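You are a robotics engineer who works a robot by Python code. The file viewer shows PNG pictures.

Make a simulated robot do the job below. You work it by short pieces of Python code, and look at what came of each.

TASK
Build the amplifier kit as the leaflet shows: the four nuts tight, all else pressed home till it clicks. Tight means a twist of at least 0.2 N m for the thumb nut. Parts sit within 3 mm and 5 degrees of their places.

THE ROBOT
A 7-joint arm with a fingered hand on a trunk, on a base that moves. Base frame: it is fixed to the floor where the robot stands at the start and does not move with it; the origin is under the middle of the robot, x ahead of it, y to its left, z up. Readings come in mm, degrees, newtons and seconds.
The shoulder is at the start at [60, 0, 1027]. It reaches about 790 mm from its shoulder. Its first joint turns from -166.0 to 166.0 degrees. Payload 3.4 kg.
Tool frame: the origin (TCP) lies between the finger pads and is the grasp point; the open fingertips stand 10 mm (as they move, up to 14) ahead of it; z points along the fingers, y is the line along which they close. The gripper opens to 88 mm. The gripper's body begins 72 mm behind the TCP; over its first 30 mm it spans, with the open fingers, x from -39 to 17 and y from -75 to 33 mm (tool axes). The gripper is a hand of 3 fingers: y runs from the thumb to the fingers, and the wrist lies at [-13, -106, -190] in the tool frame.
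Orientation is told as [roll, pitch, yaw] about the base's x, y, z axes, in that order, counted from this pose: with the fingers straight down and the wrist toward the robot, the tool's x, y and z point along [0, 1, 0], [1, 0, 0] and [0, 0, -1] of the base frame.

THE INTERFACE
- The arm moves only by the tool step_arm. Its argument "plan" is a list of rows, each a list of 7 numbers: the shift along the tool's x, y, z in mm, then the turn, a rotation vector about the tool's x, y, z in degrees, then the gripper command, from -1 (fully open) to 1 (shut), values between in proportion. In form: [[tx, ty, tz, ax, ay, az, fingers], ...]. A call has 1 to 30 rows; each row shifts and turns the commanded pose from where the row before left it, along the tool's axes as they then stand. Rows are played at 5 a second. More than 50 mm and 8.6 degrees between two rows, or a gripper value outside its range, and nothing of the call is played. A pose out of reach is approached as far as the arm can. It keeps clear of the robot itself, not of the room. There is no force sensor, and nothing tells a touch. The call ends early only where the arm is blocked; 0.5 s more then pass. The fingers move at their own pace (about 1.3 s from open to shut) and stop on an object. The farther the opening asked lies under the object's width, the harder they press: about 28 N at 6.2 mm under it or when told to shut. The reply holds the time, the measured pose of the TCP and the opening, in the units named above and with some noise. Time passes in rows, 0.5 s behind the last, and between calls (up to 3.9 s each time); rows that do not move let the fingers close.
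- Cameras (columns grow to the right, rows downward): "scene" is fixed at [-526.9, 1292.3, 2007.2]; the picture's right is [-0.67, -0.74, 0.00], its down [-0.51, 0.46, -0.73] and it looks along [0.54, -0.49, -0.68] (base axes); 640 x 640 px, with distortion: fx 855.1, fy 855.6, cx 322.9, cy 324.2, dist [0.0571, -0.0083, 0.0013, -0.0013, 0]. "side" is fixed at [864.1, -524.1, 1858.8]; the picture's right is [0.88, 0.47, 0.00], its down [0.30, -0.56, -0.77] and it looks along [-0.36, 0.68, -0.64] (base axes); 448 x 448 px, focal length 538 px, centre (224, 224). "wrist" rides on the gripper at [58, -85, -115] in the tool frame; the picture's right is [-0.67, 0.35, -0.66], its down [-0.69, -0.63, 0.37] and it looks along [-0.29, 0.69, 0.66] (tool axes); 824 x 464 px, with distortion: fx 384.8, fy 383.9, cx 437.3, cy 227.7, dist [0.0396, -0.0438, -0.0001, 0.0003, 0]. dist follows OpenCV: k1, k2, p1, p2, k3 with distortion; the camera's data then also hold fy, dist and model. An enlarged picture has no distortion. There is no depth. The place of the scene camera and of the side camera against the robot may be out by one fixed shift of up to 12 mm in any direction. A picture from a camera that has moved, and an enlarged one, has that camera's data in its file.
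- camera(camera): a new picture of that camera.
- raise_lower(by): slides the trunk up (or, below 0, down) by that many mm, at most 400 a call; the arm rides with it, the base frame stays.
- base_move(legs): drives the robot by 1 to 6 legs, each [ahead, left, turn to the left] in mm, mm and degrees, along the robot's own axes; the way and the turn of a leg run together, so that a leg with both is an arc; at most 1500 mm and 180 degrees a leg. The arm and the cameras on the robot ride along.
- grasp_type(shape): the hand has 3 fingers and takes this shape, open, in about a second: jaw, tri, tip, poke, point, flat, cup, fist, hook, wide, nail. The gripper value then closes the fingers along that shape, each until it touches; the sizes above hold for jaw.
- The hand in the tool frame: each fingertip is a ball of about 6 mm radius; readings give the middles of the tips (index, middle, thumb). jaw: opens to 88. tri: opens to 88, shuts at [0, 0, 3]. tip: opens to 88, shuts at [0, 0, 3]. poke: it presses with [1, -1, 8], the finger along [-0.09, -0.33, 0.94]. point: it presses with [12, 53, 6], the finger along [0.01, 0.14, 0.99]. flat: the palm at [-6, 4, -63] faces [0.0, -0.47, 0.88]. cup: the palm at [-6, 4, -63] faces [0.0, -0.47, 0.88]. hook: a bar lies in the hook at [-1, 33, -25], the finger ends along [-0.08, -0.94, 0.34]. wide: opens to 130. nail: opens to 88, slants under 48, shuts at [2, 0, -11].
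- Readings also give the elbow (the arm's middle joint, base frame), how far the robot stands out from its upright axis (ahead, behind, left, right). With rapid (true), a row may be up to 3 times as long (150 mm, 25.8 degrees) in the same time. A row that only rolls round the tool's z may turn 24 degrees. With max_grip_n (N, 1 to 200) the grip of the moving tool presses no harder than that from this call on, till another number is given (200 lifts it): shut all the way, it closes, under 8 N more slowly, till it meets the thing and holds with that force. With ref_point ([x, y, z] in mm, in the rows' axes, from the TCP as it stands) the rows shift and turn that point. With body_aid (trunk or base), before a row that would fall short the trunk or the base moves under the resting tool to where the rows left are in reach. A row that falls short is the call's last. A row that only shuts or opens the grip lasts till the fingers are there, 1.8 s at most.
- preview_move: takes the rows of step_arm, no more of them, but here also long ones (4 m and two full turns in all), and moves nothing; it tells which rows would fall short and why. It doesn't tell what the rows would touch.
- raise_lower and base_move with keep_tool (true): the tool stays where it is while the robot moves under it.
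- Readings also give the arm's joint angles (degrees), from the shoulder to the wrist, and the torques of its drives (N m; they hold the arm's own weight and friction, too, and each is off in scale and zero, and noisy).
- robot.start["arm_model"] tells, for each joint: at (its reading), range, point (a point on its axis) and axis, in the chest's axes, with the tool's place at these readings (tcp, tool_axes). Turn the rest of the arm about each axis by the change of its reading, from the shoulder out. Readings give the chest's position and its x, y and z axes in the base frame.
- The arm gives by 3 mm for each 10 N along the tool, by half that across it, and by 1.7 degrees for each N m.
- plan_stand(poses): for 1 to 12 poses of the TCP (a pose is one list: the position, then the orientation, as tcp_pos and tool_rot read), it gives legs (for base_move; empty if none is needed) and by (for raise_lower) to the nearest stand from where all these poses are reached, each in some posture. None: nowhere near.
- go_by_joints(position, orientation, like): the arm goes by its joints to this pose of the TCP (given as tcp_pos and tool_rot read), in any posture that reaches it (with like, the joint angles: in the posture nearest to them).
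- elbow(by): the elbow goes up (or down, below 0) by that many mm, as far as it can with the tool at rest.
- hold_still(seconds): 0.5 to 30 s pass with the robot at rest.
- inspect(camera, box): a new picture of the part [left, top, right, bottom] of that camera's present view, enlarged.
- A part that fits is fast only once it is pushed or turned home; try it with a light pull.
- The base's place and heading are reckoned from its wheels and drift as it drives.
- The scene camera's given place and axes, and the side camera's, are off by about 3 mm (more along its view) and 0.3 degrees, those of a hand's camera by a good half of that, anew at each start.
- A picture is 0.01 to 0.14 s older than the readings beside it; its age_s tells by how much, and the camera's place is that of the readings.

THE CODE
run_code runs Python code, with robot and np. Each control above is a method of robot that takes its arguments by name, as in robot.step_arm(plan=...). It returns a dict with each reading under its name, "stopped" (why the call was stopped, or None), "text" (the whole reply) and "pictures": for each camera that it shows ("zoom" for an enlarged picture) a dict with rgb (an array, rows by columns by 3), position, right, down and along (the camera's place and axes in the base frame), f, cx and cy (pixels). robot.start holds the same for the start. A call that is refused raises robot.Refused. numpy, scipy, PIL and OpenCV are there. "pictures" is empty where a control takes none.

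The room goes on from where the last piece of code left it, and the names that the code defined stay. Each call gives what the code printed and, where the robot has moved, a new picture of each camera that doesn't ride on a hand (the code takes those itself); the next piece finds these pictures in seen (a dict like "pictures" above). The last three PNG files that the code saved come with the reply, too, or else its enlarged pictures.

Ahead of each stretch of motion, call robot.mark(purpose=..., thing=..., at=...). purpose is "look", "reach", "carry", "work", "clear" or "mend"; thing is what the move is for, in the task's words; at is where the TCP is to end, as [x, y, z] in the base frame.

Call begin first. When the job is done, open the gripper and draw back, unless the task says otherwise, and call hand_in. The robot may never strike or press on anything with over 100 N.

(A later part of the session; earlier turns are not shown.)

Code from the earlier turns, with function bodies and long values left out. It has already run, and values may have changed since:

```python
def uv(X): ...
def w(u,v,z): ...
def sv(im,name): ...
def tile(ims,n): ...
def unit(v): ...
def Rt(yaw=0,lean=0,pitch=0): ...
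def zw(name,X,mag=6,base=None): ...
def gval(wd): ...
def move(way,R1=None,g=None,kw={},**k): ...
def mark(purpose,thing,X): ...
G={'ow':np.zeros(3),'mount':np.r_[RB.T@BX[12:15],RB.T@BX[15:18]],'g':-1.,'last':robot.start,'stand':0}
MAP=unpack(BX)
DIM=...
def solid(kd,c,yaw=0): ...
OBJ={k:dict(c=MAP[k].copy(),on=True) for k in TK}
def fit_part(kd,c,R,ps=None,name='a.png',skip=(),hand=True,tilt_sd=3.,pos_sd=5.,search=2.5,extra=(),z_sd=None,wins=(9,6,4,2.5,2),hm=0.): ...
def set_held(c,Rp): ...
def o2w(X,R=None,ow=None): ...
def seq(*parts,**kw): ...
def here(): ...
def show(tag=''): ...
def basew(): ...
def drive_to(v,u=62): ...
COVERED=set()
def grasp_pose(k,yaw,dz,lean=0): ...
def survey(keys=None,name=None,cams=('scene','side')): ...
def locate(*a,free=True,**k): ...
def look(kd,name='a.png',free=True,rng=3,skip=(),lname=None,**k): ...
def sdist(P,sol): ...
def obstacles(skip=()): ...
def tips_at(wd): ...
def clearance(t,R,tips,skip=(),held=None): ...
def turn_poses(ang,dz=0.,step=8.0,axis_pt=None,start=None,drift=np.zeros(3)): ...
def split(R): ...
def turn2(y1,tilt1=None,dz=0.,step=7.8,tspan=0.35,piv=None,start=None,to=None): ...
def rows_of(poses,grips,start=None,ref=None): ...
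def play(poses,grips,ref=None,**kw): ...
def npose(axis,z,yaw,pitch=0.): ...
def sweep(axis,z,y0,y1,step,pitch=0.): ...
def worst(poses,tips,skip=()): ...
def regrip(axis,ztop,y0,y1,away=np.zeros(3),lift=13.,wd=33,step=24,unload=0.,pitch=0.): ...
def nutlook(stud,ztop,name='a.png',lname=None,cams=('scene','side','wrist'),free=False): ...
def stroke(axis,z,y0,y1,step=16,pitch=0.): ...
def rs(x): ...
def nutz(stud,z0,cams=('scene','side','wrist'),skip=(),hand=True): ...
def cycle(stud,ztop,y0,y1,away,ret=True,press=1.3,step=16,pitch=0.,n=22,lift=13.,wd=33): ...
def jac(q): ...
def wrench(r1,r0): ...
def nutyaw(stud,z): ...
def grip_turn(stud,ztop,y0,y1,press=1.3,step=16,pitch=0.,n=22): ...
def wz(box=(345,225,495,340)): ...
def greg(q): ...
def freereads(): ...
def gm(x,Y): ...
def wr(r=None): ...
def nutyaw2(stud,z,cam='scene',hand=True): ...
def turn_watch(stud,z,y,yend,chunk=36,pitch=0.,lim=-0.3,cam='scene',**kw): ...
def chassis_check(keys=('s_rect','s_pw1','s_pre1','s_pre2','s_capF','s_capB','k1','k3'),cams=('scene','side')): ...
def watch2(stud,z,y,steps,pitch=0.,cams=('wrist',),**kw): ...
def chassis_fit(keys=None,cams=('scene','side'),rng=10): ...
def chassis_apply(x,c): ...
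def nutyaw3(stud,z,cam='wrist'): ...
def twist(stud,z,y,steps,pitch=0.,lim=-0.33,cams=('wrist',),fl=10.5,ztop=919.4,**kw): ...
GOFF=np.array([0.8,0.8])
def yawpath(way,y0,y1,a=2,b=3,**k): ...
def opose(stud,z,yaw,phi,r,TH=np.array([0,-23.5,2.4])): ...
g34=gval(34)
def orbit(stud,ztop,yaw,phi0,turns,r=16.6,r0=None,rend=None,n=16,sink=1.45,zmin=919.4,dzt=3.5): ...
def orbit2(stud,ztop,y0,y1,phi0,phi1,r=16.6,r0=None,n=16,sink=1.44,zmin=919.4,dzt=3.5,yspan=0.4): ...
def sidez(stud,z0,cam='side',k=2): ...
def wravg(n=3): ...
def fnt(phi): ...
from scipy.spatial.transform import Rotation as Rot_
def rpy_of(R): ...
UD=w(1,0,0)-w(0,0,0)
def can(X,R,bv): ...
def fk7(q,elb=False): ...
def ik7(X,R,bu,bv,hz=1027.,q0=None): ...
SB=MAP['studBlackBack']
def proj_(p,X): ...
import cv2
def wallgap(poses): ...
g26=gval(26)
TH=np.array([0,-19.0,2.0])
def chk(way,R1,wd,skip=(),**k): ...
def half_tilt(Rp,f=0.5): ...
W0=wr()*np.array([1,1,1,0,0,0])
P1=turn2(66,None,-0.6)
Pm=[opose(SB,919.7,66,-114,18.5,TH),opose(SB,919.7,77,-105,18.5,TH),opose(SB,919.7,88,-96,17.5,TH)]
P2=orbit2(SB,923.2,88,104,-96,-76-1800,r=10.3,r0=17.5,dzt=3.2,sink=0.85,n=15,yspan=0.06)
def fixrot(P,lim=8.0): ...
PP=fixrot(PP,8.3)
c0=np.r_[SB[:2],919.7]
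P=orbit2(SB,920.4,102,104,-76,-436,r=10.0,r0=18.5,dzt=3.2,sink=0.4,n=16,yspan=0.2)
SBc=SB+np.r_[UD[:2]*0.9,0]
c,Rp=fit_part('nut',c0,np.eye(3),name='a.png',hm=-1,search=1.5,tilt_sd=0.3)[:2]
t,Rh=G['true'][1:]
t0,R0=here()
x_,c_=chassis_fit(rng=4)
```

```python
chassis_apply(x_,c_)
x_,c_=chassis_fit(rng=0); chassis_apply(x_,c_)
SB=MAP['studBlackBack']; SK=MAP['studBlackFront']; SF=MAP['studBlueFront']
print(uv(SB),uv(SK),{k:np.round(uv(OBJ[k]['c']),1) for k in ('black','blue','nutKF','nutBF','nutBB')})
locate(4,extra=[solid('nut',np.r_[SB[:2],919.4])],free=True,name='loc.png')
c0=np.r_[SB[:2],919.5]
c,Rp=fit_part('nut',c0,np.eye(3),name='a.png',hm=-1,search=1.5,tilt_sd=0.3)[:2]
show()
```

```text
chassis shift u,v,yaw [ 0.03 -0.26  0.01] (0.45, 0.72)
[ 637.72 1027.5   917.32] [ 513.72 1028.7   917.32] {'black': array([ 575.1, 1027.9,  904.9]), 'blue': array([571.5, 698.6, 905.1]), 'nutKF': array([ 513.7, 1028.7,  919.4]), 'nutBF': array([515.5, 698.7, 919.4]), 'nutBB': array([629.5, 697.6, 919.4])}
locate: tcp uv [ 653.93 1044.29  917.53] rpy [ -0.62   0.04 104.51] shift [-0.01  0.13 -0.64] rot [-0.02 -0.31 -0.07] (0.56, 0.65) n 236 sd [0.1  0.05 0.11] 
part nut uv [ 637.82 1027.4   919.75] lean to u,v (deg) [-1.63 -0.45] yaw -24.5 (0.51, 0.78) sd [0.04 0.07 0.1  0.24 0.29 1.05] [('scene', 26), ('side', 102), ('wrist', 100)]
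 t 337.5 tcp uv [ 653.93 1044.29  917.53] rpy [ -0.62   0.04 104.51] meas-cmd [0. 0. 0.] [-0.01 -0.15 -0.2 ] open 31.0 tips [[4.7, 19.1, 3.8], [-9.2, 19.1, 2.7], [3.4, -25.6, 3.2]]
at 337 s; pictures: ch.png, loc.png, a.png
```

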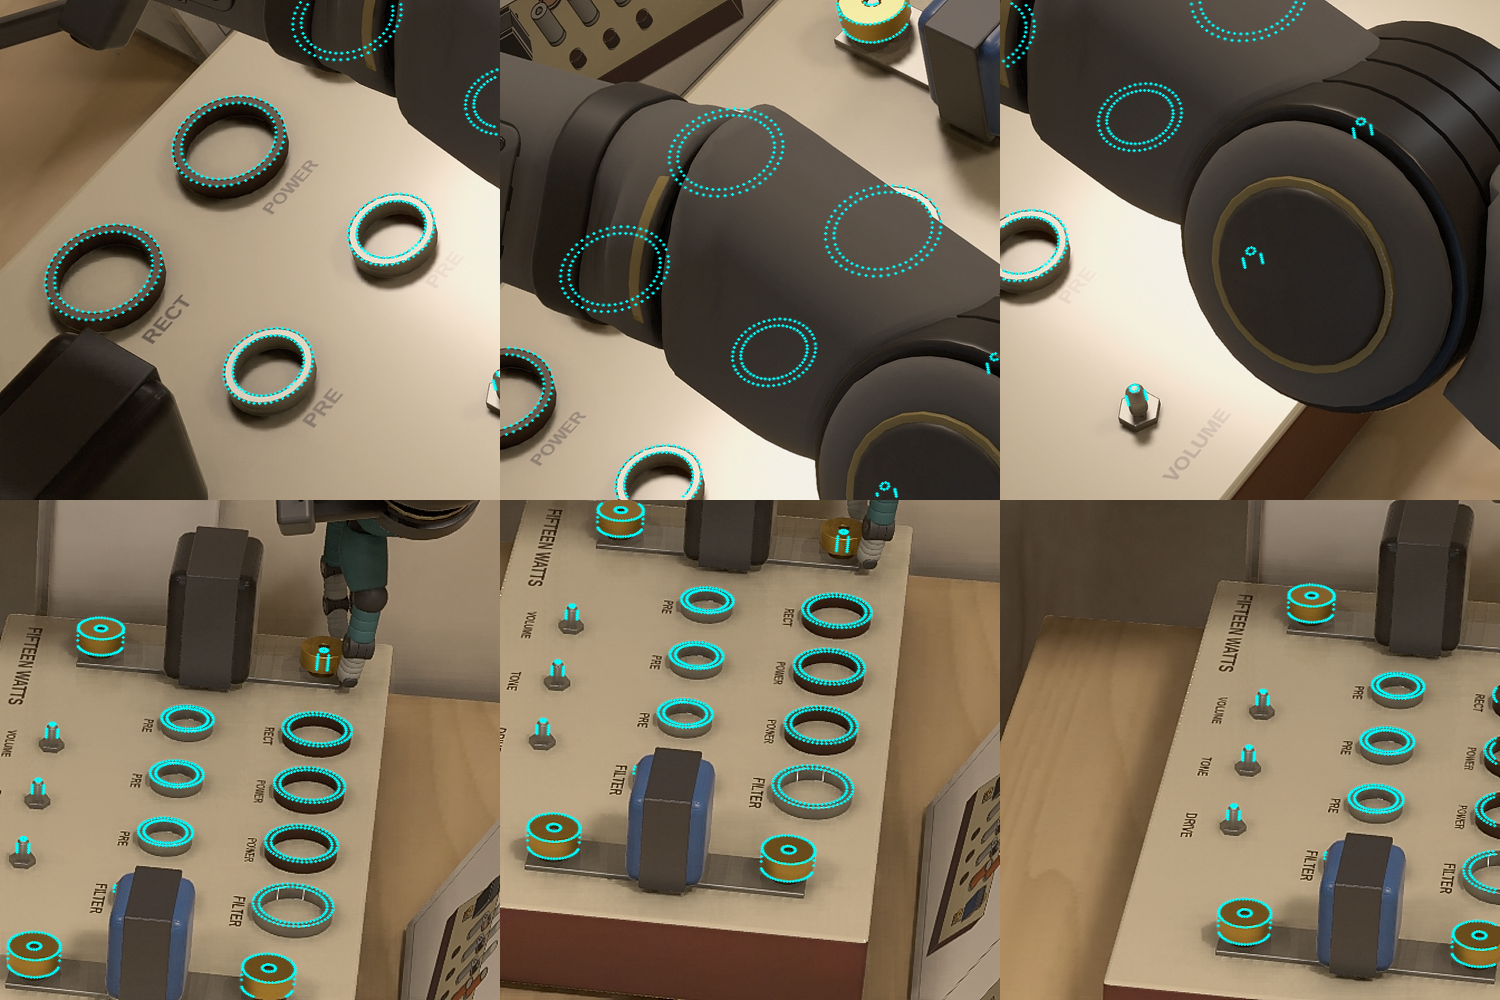

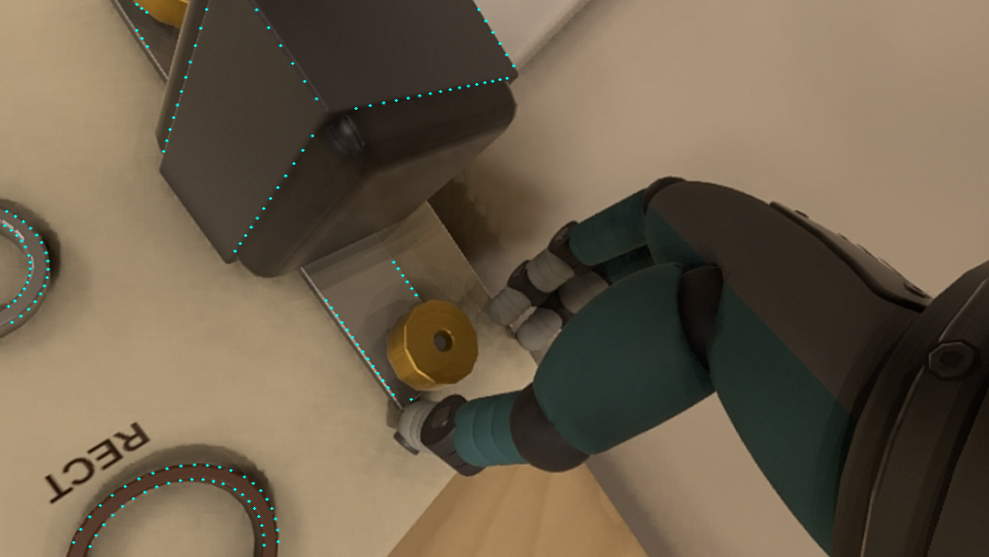

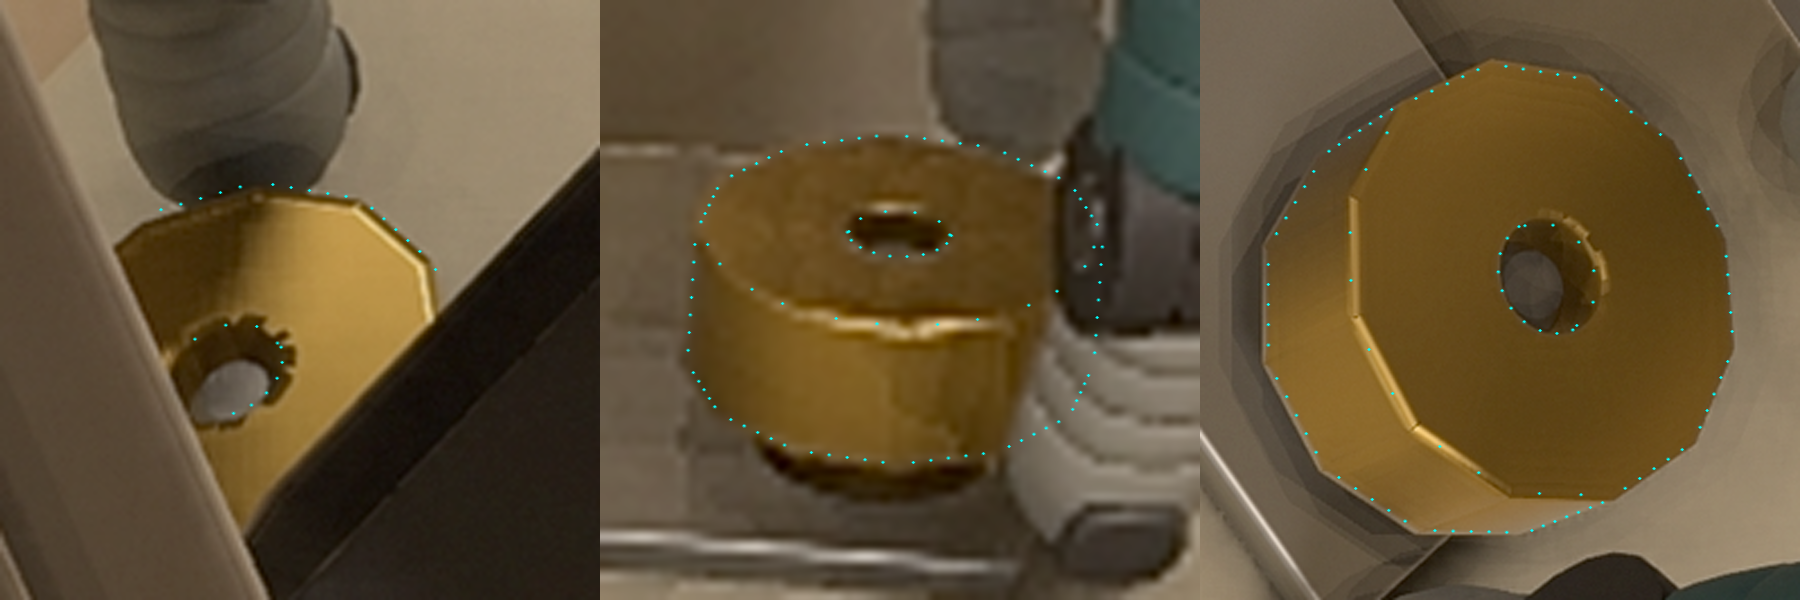

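```python
mark('work','thumb nut',np.r_[SB[:2],918.0])
X,R=o2w(*npose(SB,915.6,106))
move([w(651,1031,918.2),X],R,g=g34,v=8,rad=6,gspan=(0,0.2)); show(); print(wr()-W0)
locate(3,extra=[solid('nut',np.r_[SB[:2],919.4])],free=True,name='loc.png')
t,Rh=G['true'][1:]; print('in hand',Rh.T@(np.r_[SB[:2],919.4]-t))
```

```text
t 338.9 tcp uv [ 636.57 1029.15  918.24] rpy [ -0.05   0.06 105.85] meas-cmd [-0.16  1.09 -0.36] [-0.02 -0.07 -0.15] open 32.5 tips [[4.9, 23.2, 4.1], [-9.6, 23.1, 2.6], [0.4, -21.9, 3.5]] 
[-0.37 -0.25  0.39  0.01 -0.   -0.03]
locate: tcp uv [ 637.09 1029.07  918.46] rpy [  0.08   0.06 105.9 ] shift [ 0.52 -0.08  0.22] rot [-0.07  0.1   0.06] (0.53, 0.67) n 380 sd [0.06 0.04 0.08] 
in hand [-0.17 -1.67 -0.94]
at 339 s; pictures: scene, side, loc.png
```

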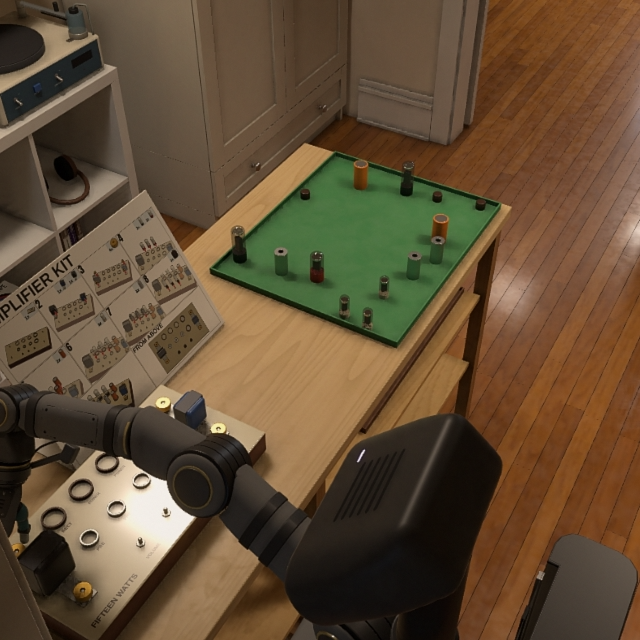

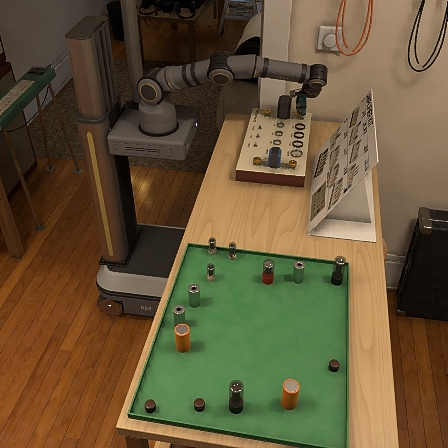

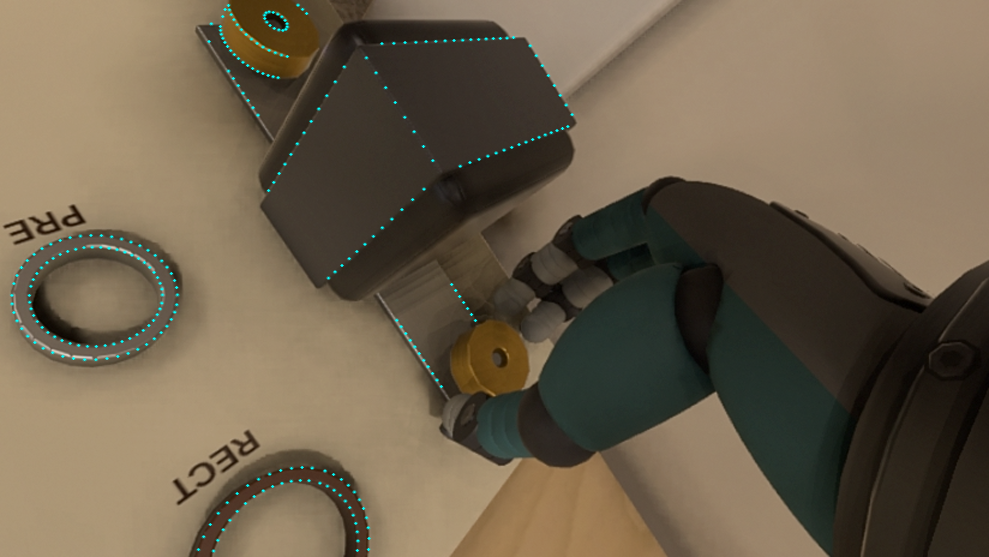

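```python
play([npose(SB,914.2,106)]*2,[g34,1.0],max_grip_n=200); show(); print(wr()-W0)
print(nutyaw3(SB,919.4)[:3])
y=twist(SB,914.2,106,[22,12,10],lim=-0.31)
```

```text
t 340.3 tcp uv [ 637.35 1028.35  917.01] rpy [ -0.02   0.   105.81] meas-cmd [ 0.62  0.3  -0.19] [ 0.01 -0.02 -0.19] open 17.0 tips [[5.9, 12.8, 2.5], [-9.1, 14.7, 3.2], [1.1, -15.3, 2.3]] 
[0.69 0.04 0.84 0.   0.   0.01]
(5.4, 0.139, 0.072)
84 F,M [ 7.    2.5   0.31 -0.02 -0.   -0.13] [('wrist', 5.5, 0.136, 0.078)] 13.2 [[8.7, 9.7, 2.3], [-8.8, 15.1, 3.2], [-4.0, -14.0, 1.5]] 
72 F,M [ 9.13 -0.18  0.82  0.01 -0.01 -0.35] [('wrist', 3.5, 0.189, 0.093)] 12.2 [[7.0, 10.0, 3.8], [-8.8, 15.1, 3.2], [-5.8, -14.8, 1.8]]
at 342 s; pictures: scene, side, a.png
```

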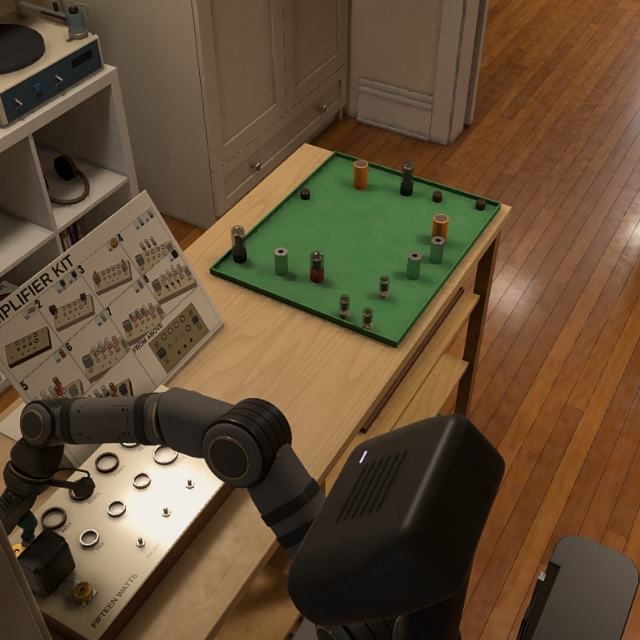

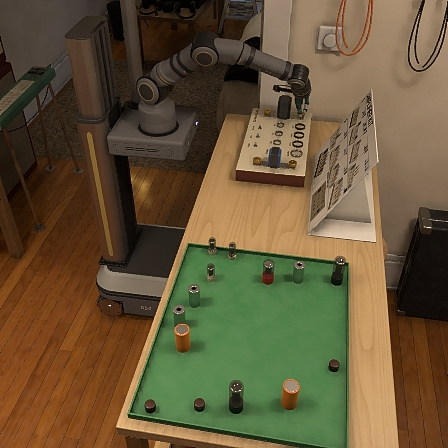

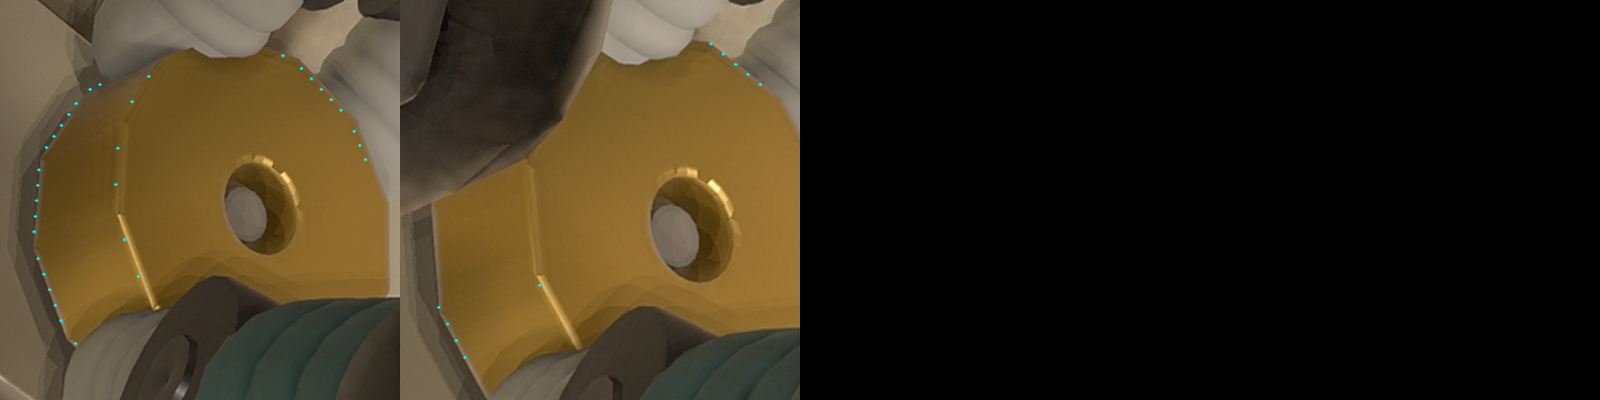

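```python
OBJ['nutKB']=dict(c=np.r_[SB[:2],919.4],on=True,fixed=True,yaw=3.5); COVERED.add('studBlackBack')
print(DIM)
def prof(k,cam,H,size=480,zs=None,rs_=(14.7,)):
    c=OBJ[k]['c']; X=np.r_[c[:2],857.2+H/2]
    p=zw(cam,X,mag=6)
    C=np.array(p['position']); P=[]
    for z in (zs if zs is not None else np.arange(860,857+H+8,10)):
        for r in rs_:
            d=unit(np.cross(np.r_[c[:2],z]-C,[0,0,1]))
            P+= [np.r_[c[:2],z]+d*r,np.r_[c[:2],z]-d*r]
    im=(255*(p['rgb']/255.)**(1/1.4)).astype(np.uint8)
    cen=proj_(p,X); sc=p['f']/np.linalg.norm(X-C); half=int(sc*(H*0.48+12))
    kf=size/(2*half)
    M=np.array([[kf,0,size/2-kf*cen[0]],[0,kf,size/2-kf*cen[1]]])
    im=cv2.warpAffine(im,M,(size,size),flags=cv2.INTER_CUBIC)
    for q in P:
        a=M@np.r_[proj_(p,q),1]; cv2.circle(im,(int(round(a[0])),int(round(a[1]))),1,(0,255,255),-1)
    return im
ims=[prof('red','scene',76,600),prof('pwB','scene',86,600),prof('t1','scene',56,600,rs_=(10.5,)),prof('red','side',76,600),prof('pwB','side',86,600),prof('t1','side',56,600,rs_=(10.5,))]
sv(tile(ims,3),'a.png')
```

```text
{'cap': [16.2, 61.8, 13.65], 'sh': [13.72, 54.8, 5.76], 'nut': [12.62, 9.85, 3.2], 'knob': [11.2, 17.8, 10.45], 'pw': [14.72, 22.8, 60, 14.45], 'red': [14.72, 22.8, 50, 14.45], 't': [10.5, 10.6, 41, 10.05], 'black': [124, np.float64(145.08023974970945), np.float64(25.350457453781605), np.float64(28.259280399902337), np.float64(59.734122768979496), np.float64(65.97431265316817), np.float64(3.4581805405261625)], 'blue': [114, np.float64(134.89321016207157), np.float64(25.654056365764873), np.float64(22.88043869332837), np.float64(46.75333427021582), np.float64(49.54288294470267), np.float64(3.8609885537033115)]}
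at 342 s; pictures: a.png
```

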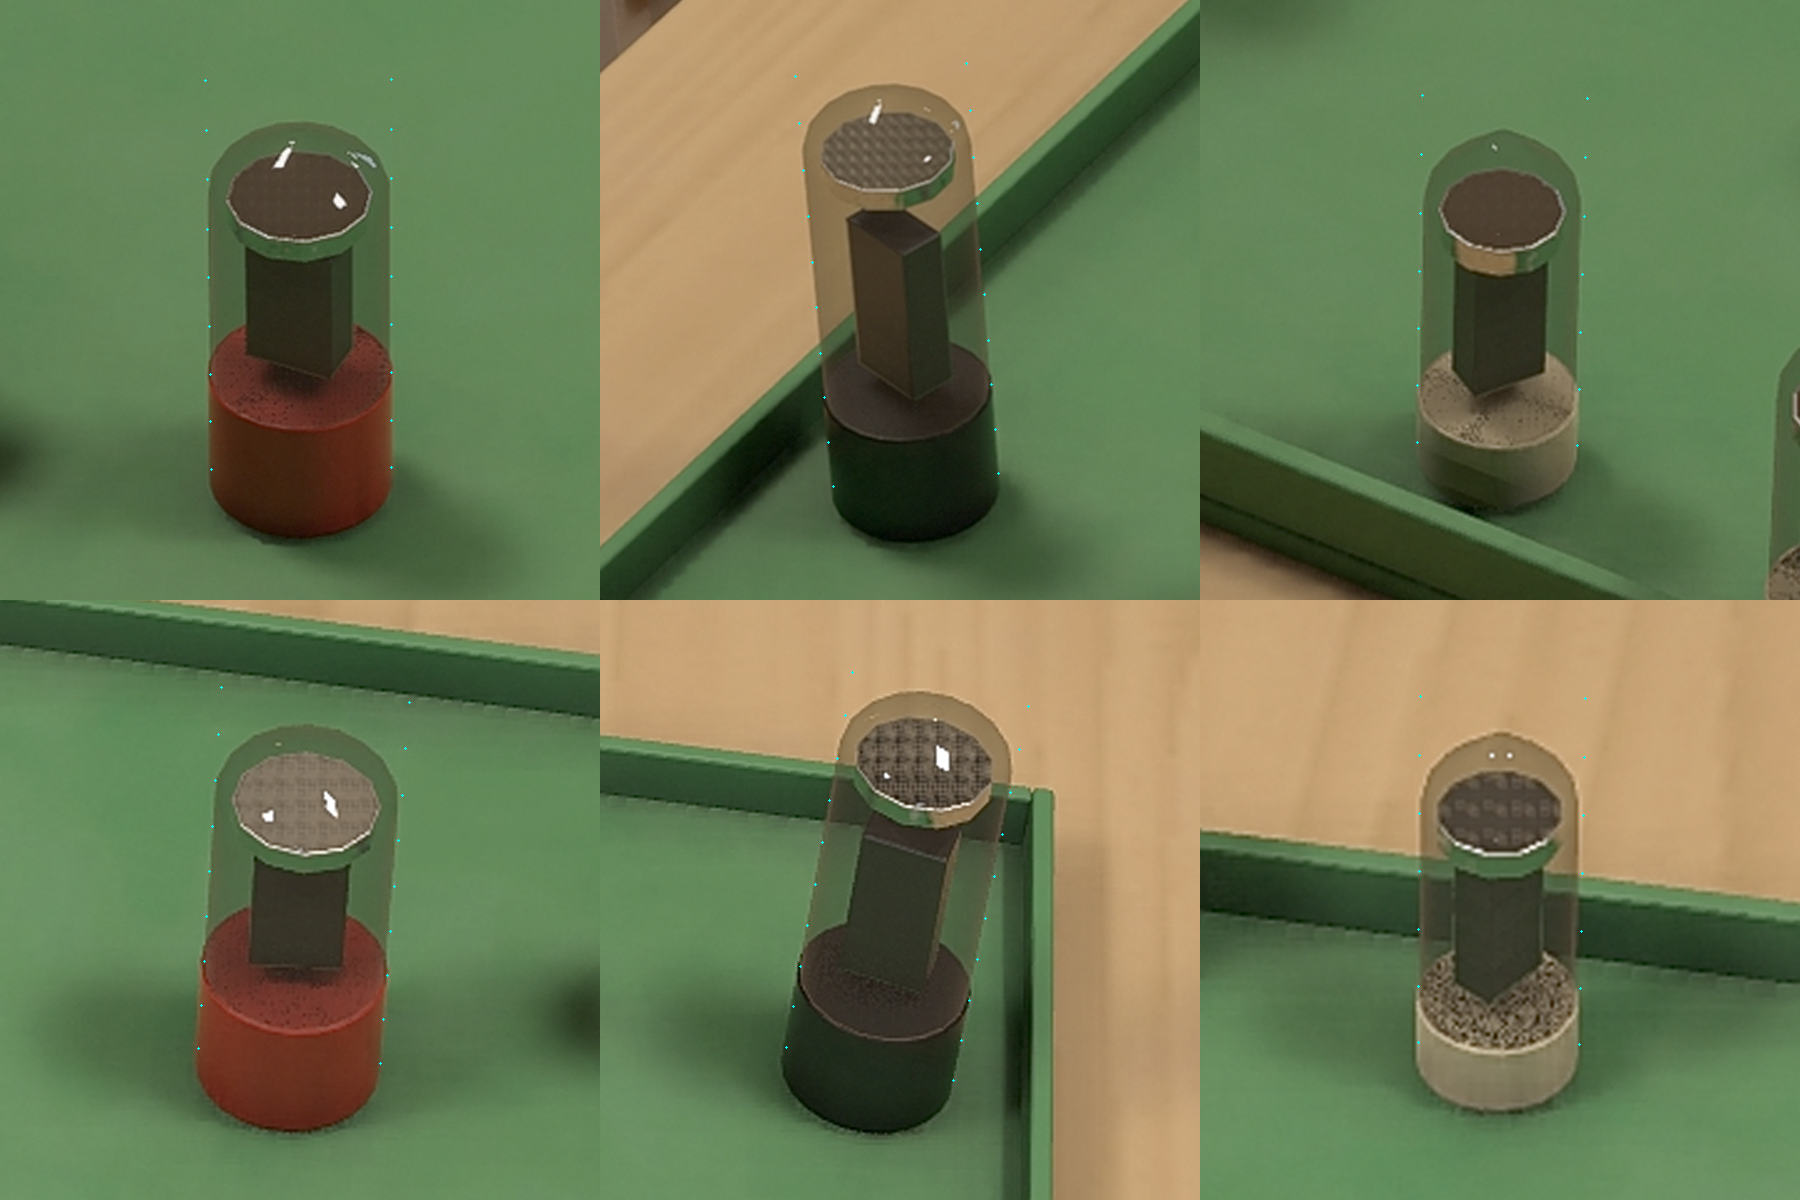

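```python
DIM['red'][2]=48; DIM['pw'][2]=62; DIM['t'][2]=45
def place_pose(s,yaw,ztip):
    R=Rt(yaw); return np.r_[MAP[s][:2],ztip]-R@np.array([-1.5,-1.0,3.0]),R
for bv in (580,620,660):
    print(bv,[(y,ik7(*grasp_pose('red',y,20),62,bv)[0][3]) for y in (-50,-40,-25)],[(y,ik7(*place_pose('s_rect',y,941),62,bv)[0][3],ik7(*place_pose('s_rect',y,1020),62,bv)[0][3]) for y in (10,25,40)])
for y in (-50,-40,-25): print(y,clearance(*grasp_pose('red',y,20),tips_at(50),skip=('red',)))
for y in (0,10,25,40): print(y,clearance(*place_pose('s_rect',y,941),tips_at(42)))
```

```text
580 [(-50, np.float64(75.0)), (-40, np.float64(75.0)), (-25, np.float64(73.0))] [(10, np.float64(48.0), np.float64(28.0)), (25, np.float64(52.0), np.float64(36.0)), (40, np.float64(51.0), np.float64(35.0))]
620 [(-50, np.float64(65.0)), (-40, np.float64(65.0)), (-25, np.float64(61.0))] [(10, np.float64(62.0), np.float64(49.0)), (25, np.float64(64.0), np.float64(53.0)), (40, np.float64(63.0), np.float64(51.0))]
660 [(-50, np.float64(51.0)), (-40, np.float64(50.0)), (-25, np.float64(44.0))] [(10, np.float64(72.0), np.float64(61.0)), (25, np.float64(73.0), np.float64(63.0)), (40, np.float64(71.0), np.float64(61.0))]
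-50 (41.2, 'sh1', 4)
-40 (34.6, 'sh1', 4)
-25 (25.6, 'sh1', 4)
0 (33.8, 'black', 10)
10 (38.3, 'black', 11)
25 (45.5, 'nutKB', 3)
40 (39.4, 'nutKB', 3)
at 342 s; pictures: none, as the robot has not moved
```

```python
t0,R0=here()
way=[t0+[0,0,100],w(602,224+305,1010)]
print(chk(way,Rt(-35),36,skip=('nutKB',),rspan=(0.2,1),rad=30))
mark('clear','thumb nut',t0+[0,0,100])
g50=gval(50)
seq(('g',g34),dict(way=way,R1=Rt(-35),g=g50,rspan=(0.2,1),gspan=(0.3,0.6),rad=30))
GOFF=np.array([1.5,1.0]) if isinstance(GOFF,np.ndarray) and len(GOFF)==2 else GOFF
print(GOFF)
Xg,Rg=grasp_pose('red',-35,20)
mark('reach','red-base tube',Xg)
drive_to(630)
locate(14,name='loc.png')
print(basew(),Rg.T@(OBJ['red']['c']-Xg))
survey(['red','sh1','t1','t3'],name='a.png')
```

```text
(21, (12.1, 'black', 11, 72))
[1.5 1. ]
locate: tcp uv [ 599.19  219.11 1010.48] rpy [  0.05   0.12 -35.14] shift [-1.13 -1.72 -1.48] rot [0.03 0.08 0.12] (0.34, 0.93) n 298 sd [0.23 0.32 0.33] 
[ 62.48 622.47  -0.05] [-1.5 -1.  20. ]
[('sh1', [0.99, 0.97]), ('red', [0.98, 0.95]), ('t1', [0.9, 0.99]), ('t3', [0.63, 0.94])]
at 350 s; pictures: scene, side, loc.png, a.png
```

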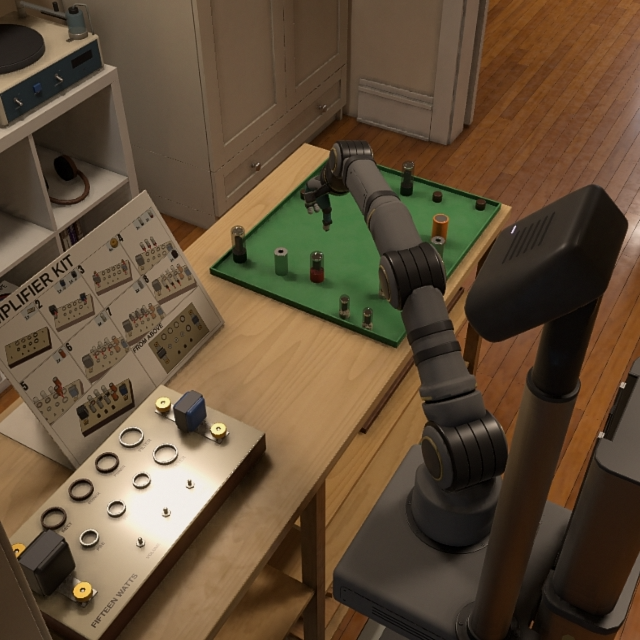

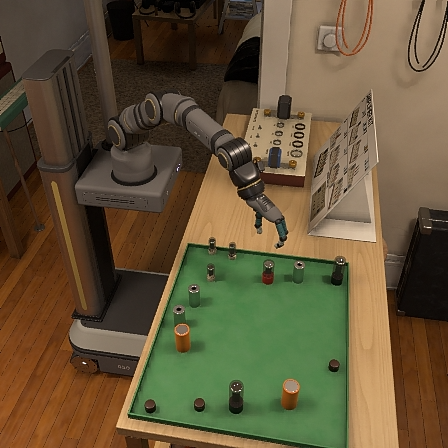

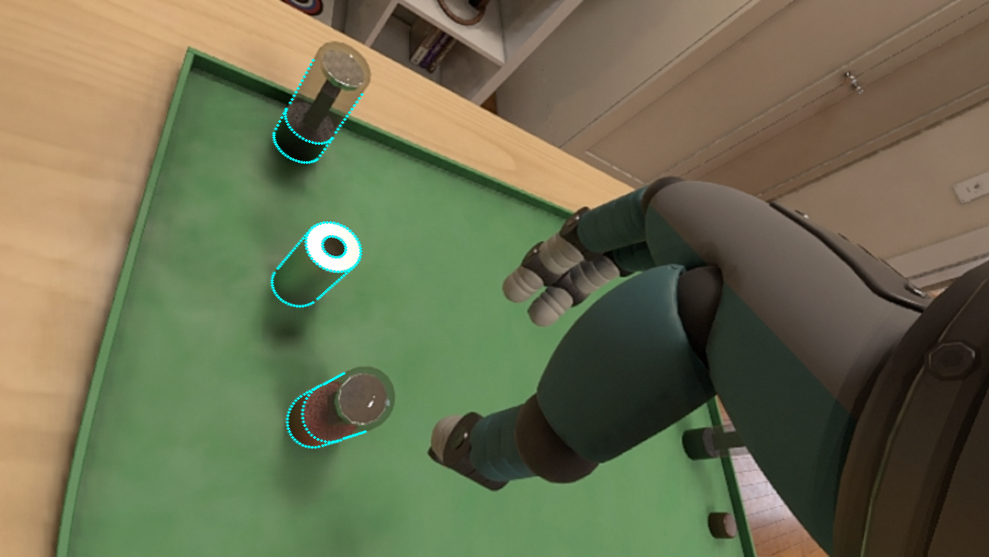

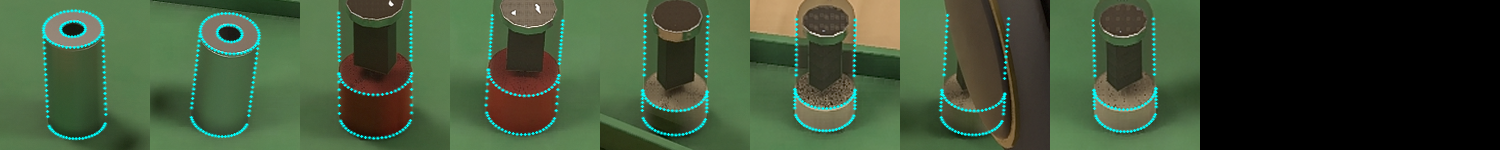

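```python
way=[Xg+[0,0,55],Xg+[0,0,3]]
move(way,Rg)
locate(4,name='loc.png')
t,Rh=G['true'][1:]; print('in hand',Rh.T@(OBJ['red']['c']-t))
```

```text
locate: tcp uv [603.37 225.34 903.93] rpy [  0.08   0.11 -35.12] shift [0.28 1.1  0.84] rot [-0.06 -0.06  0.  ] (0.25, 0.92) n 476 sd [0.09 0.07 0.11] 
in hand [-2.28 -0.45 23.72]
at 352 s; pictures: scene, side, loc.png
```

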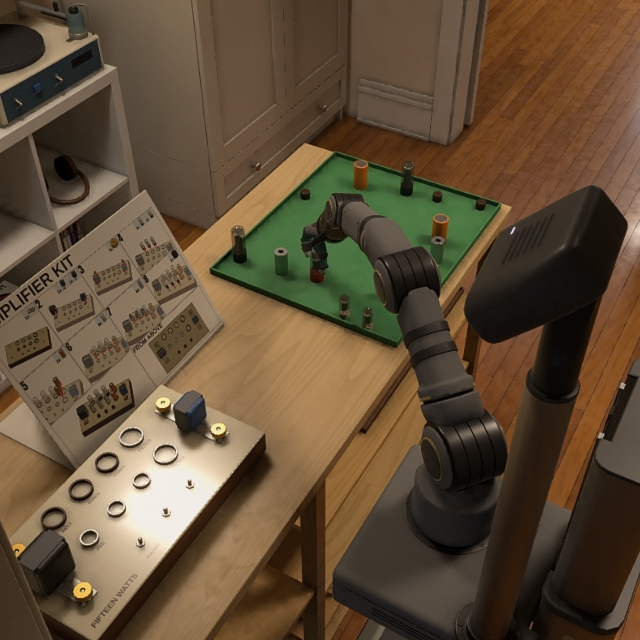

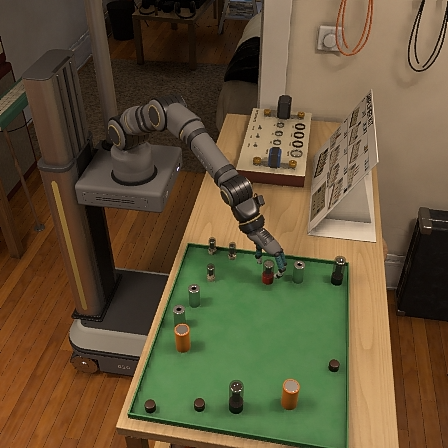

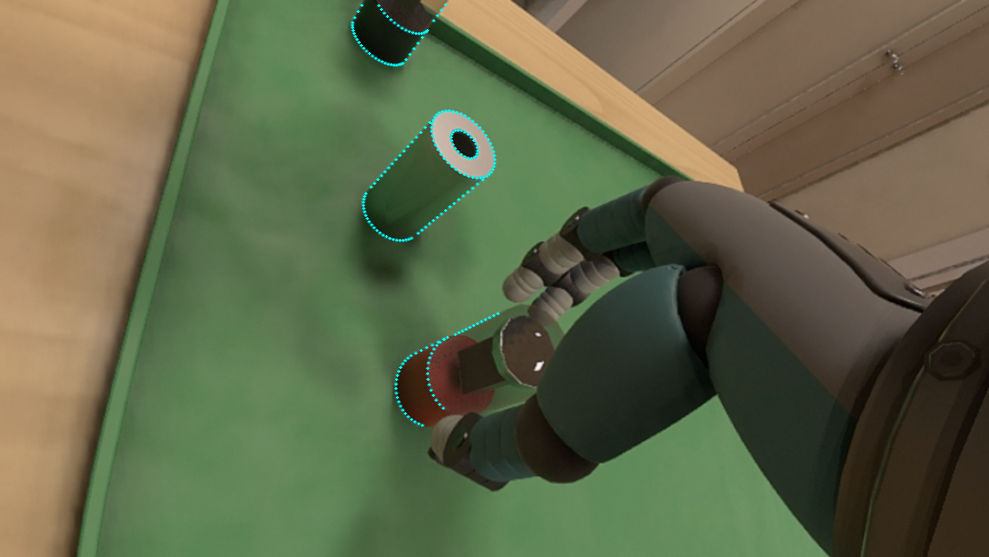

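```python
seq(dict(way=[Xg],R1=Rg,g=gval(37),v=6),('g',1.0),max_grip_n=15); show()
OBJ['red']['on']=False
locate(2,extra=[solid('red',OBJ['red']['c'])],free=False)
c,Rp=fit_part('red',OBJ['red']['c'],np.eye(3),name='a.png',hm=-1)[:2]
set_held(c,Rp); print(wr())
```

```text
t 353.7 tcp uv [603.03 223.41 899.79] rpy [  0.09   0.14 -35.08] meas-cmd [-0.32 -1.03 -0.42] [ 0.12  0.11 -0.08] open 23.4 tips [[5.3, 16.3, 2.4], [-9.6, 17.0, 2.8], [0.3, -19.1, 1.7]] 
locate: tcp uv [603.91 223.92 899.6 ] rpy [  0.1    0.11 -35.09] shift [ 0.88  0.5  -0.19] rot [-0.   -0.03 -0.02] (0.24, 0.92) n 358 sd [0.16 0.09 0.15] ('true-cmd', array([ 0.56, -0.53, -0.6 ]))
part red uv [601.84 223.58 880.2 ] lean to u,v (deg) [ 0.54 -0.51] yaw -18.57 (0.37, 0.94) sd [0.1  0.09 0.1  0.28 0.27 0.  ] [('scene', 74), ('side', 65), ('wrist', 60)]
[-0.13  0.15 -0.03 -0.   -0.01 -0.01]
at 354 s; pictures: scene, side, loc.png, a.png
```

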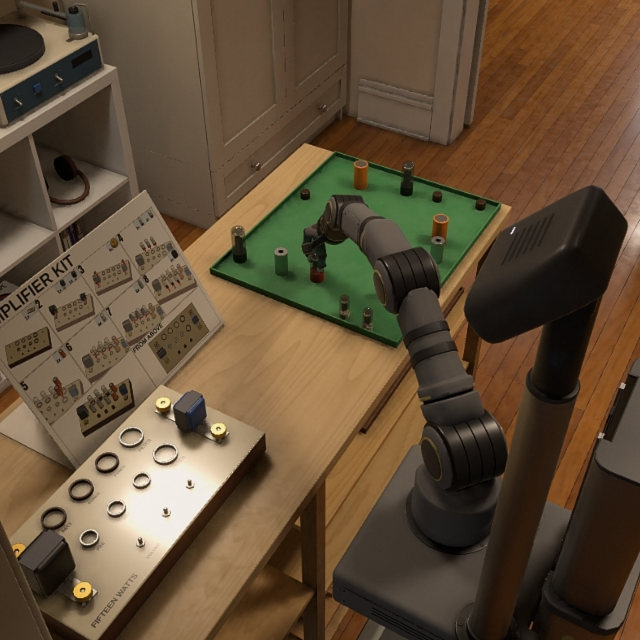

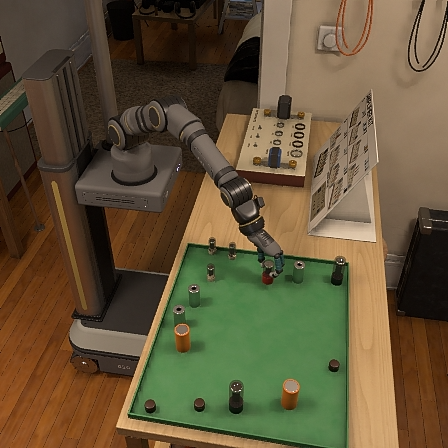

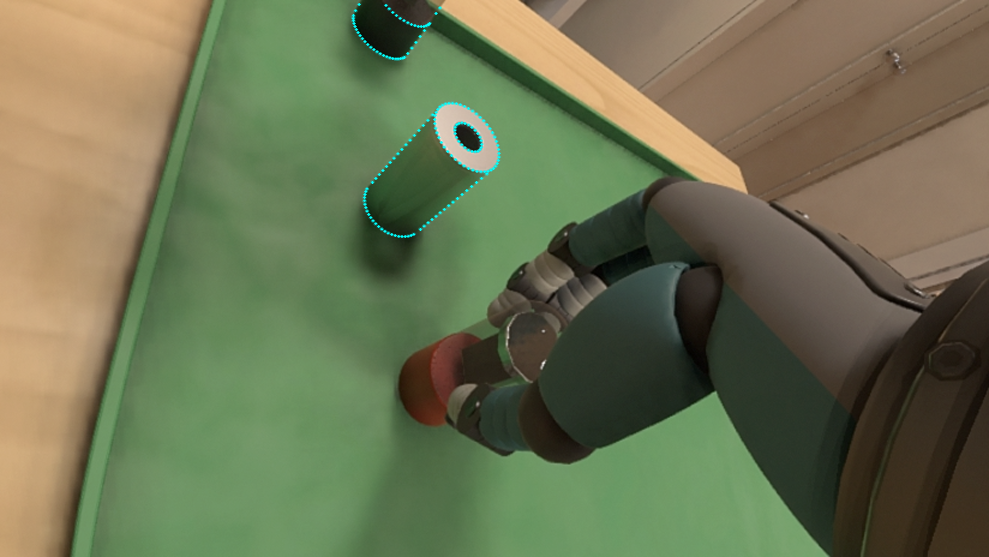

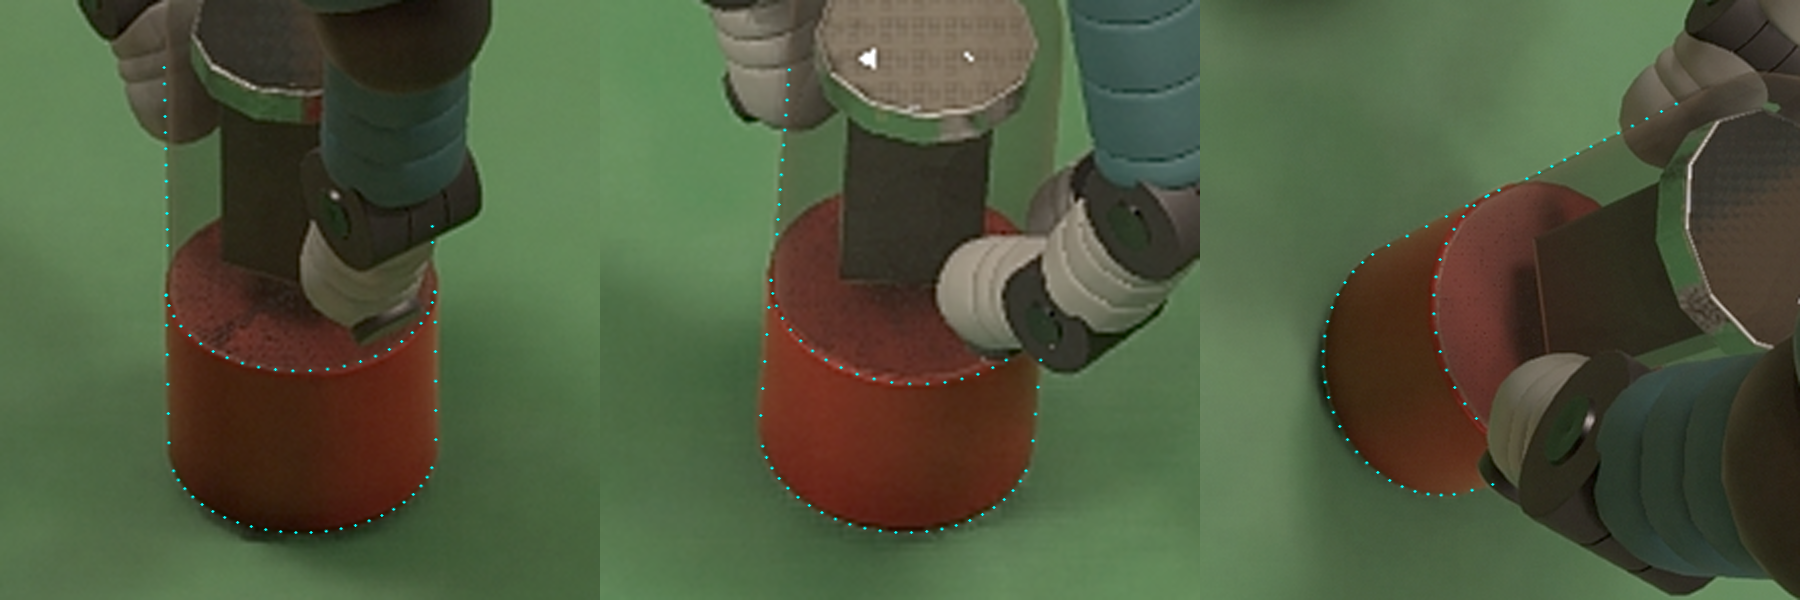

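```python
HB={'red':23.0,'pw':23.0,'t':11.5,'cap':61.9,'sh':53.9,'knob':17.0}   # reference point above the part's bottom
def hover_pose(s,kd,yaw,gap,ztop=None):
    R=Rt(yaw); h=G['held'][0]
    zt=MAP[s][2] if ztop is None else ztop
    cc=np.r_[MAP[s][:2],zt+gap+HB[kd]]
    return cc-R@h,R
S='s_rect'
X,R=hover_pose(S,'red',15,5.5)
t0,R0=here()
way=[np.r_[t0[:2],1003],np.r_[X[:2],1003],X]
print(G['held'][0],chk(way,R,24,rspan=(0.1,0.85),rad=40))
mark('carry','red-base tube',X-[0,0,12.5])
move(way,R,g=1.0,rspan=(0.1,0.85),rad=40); show()
c,Rp=look('red',hm=-1,free=True,rng=8,lname='loc.png')
print(uv(MAP[S]))
```

```text
[-1.5  -1.46 19.4 ] (25, (34.4, 'sh1', 4, -35))
 t 360.0 tcp uv [636.37 955.91 954.36] rpy [ 0.15 -0.12 15.02] meas-cmd [-3.67 -0.41 -2.03] [ 0.19 -0.01  0.02] open 20.9 tips [[5.7, 14.7, 3.2], [-9.0, 16.3, 2.4], [0.3, -19.1, 1.7]] 
locate: tcp uv [638.17 956.81 955.47] rpy [-0.1  -0.16 14.82] shift [1.81 0.9  1.12] rot [-0.18 -0.17 -0.2 ] (0.45, 0.78) n 427 sd [0.04 0.05 0.09] 
part red uv [637.74 954.53 936.2 ] lean to u,v (deg) [ 0.98 -0.3 ] yaw 31.35 (0.37, 0.88) sd [0.1  0.06 0.13 0.19 0.26 0.  ] [('scene', 59), ('side', 76), ('wrist', 60)]
in hand [-2.06 -1.06 19.27] tilt [-0.64  1.03]
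[639.01 954.49 908.49]
at 360 s; pictures: scene, side, loc.png, a.png
```

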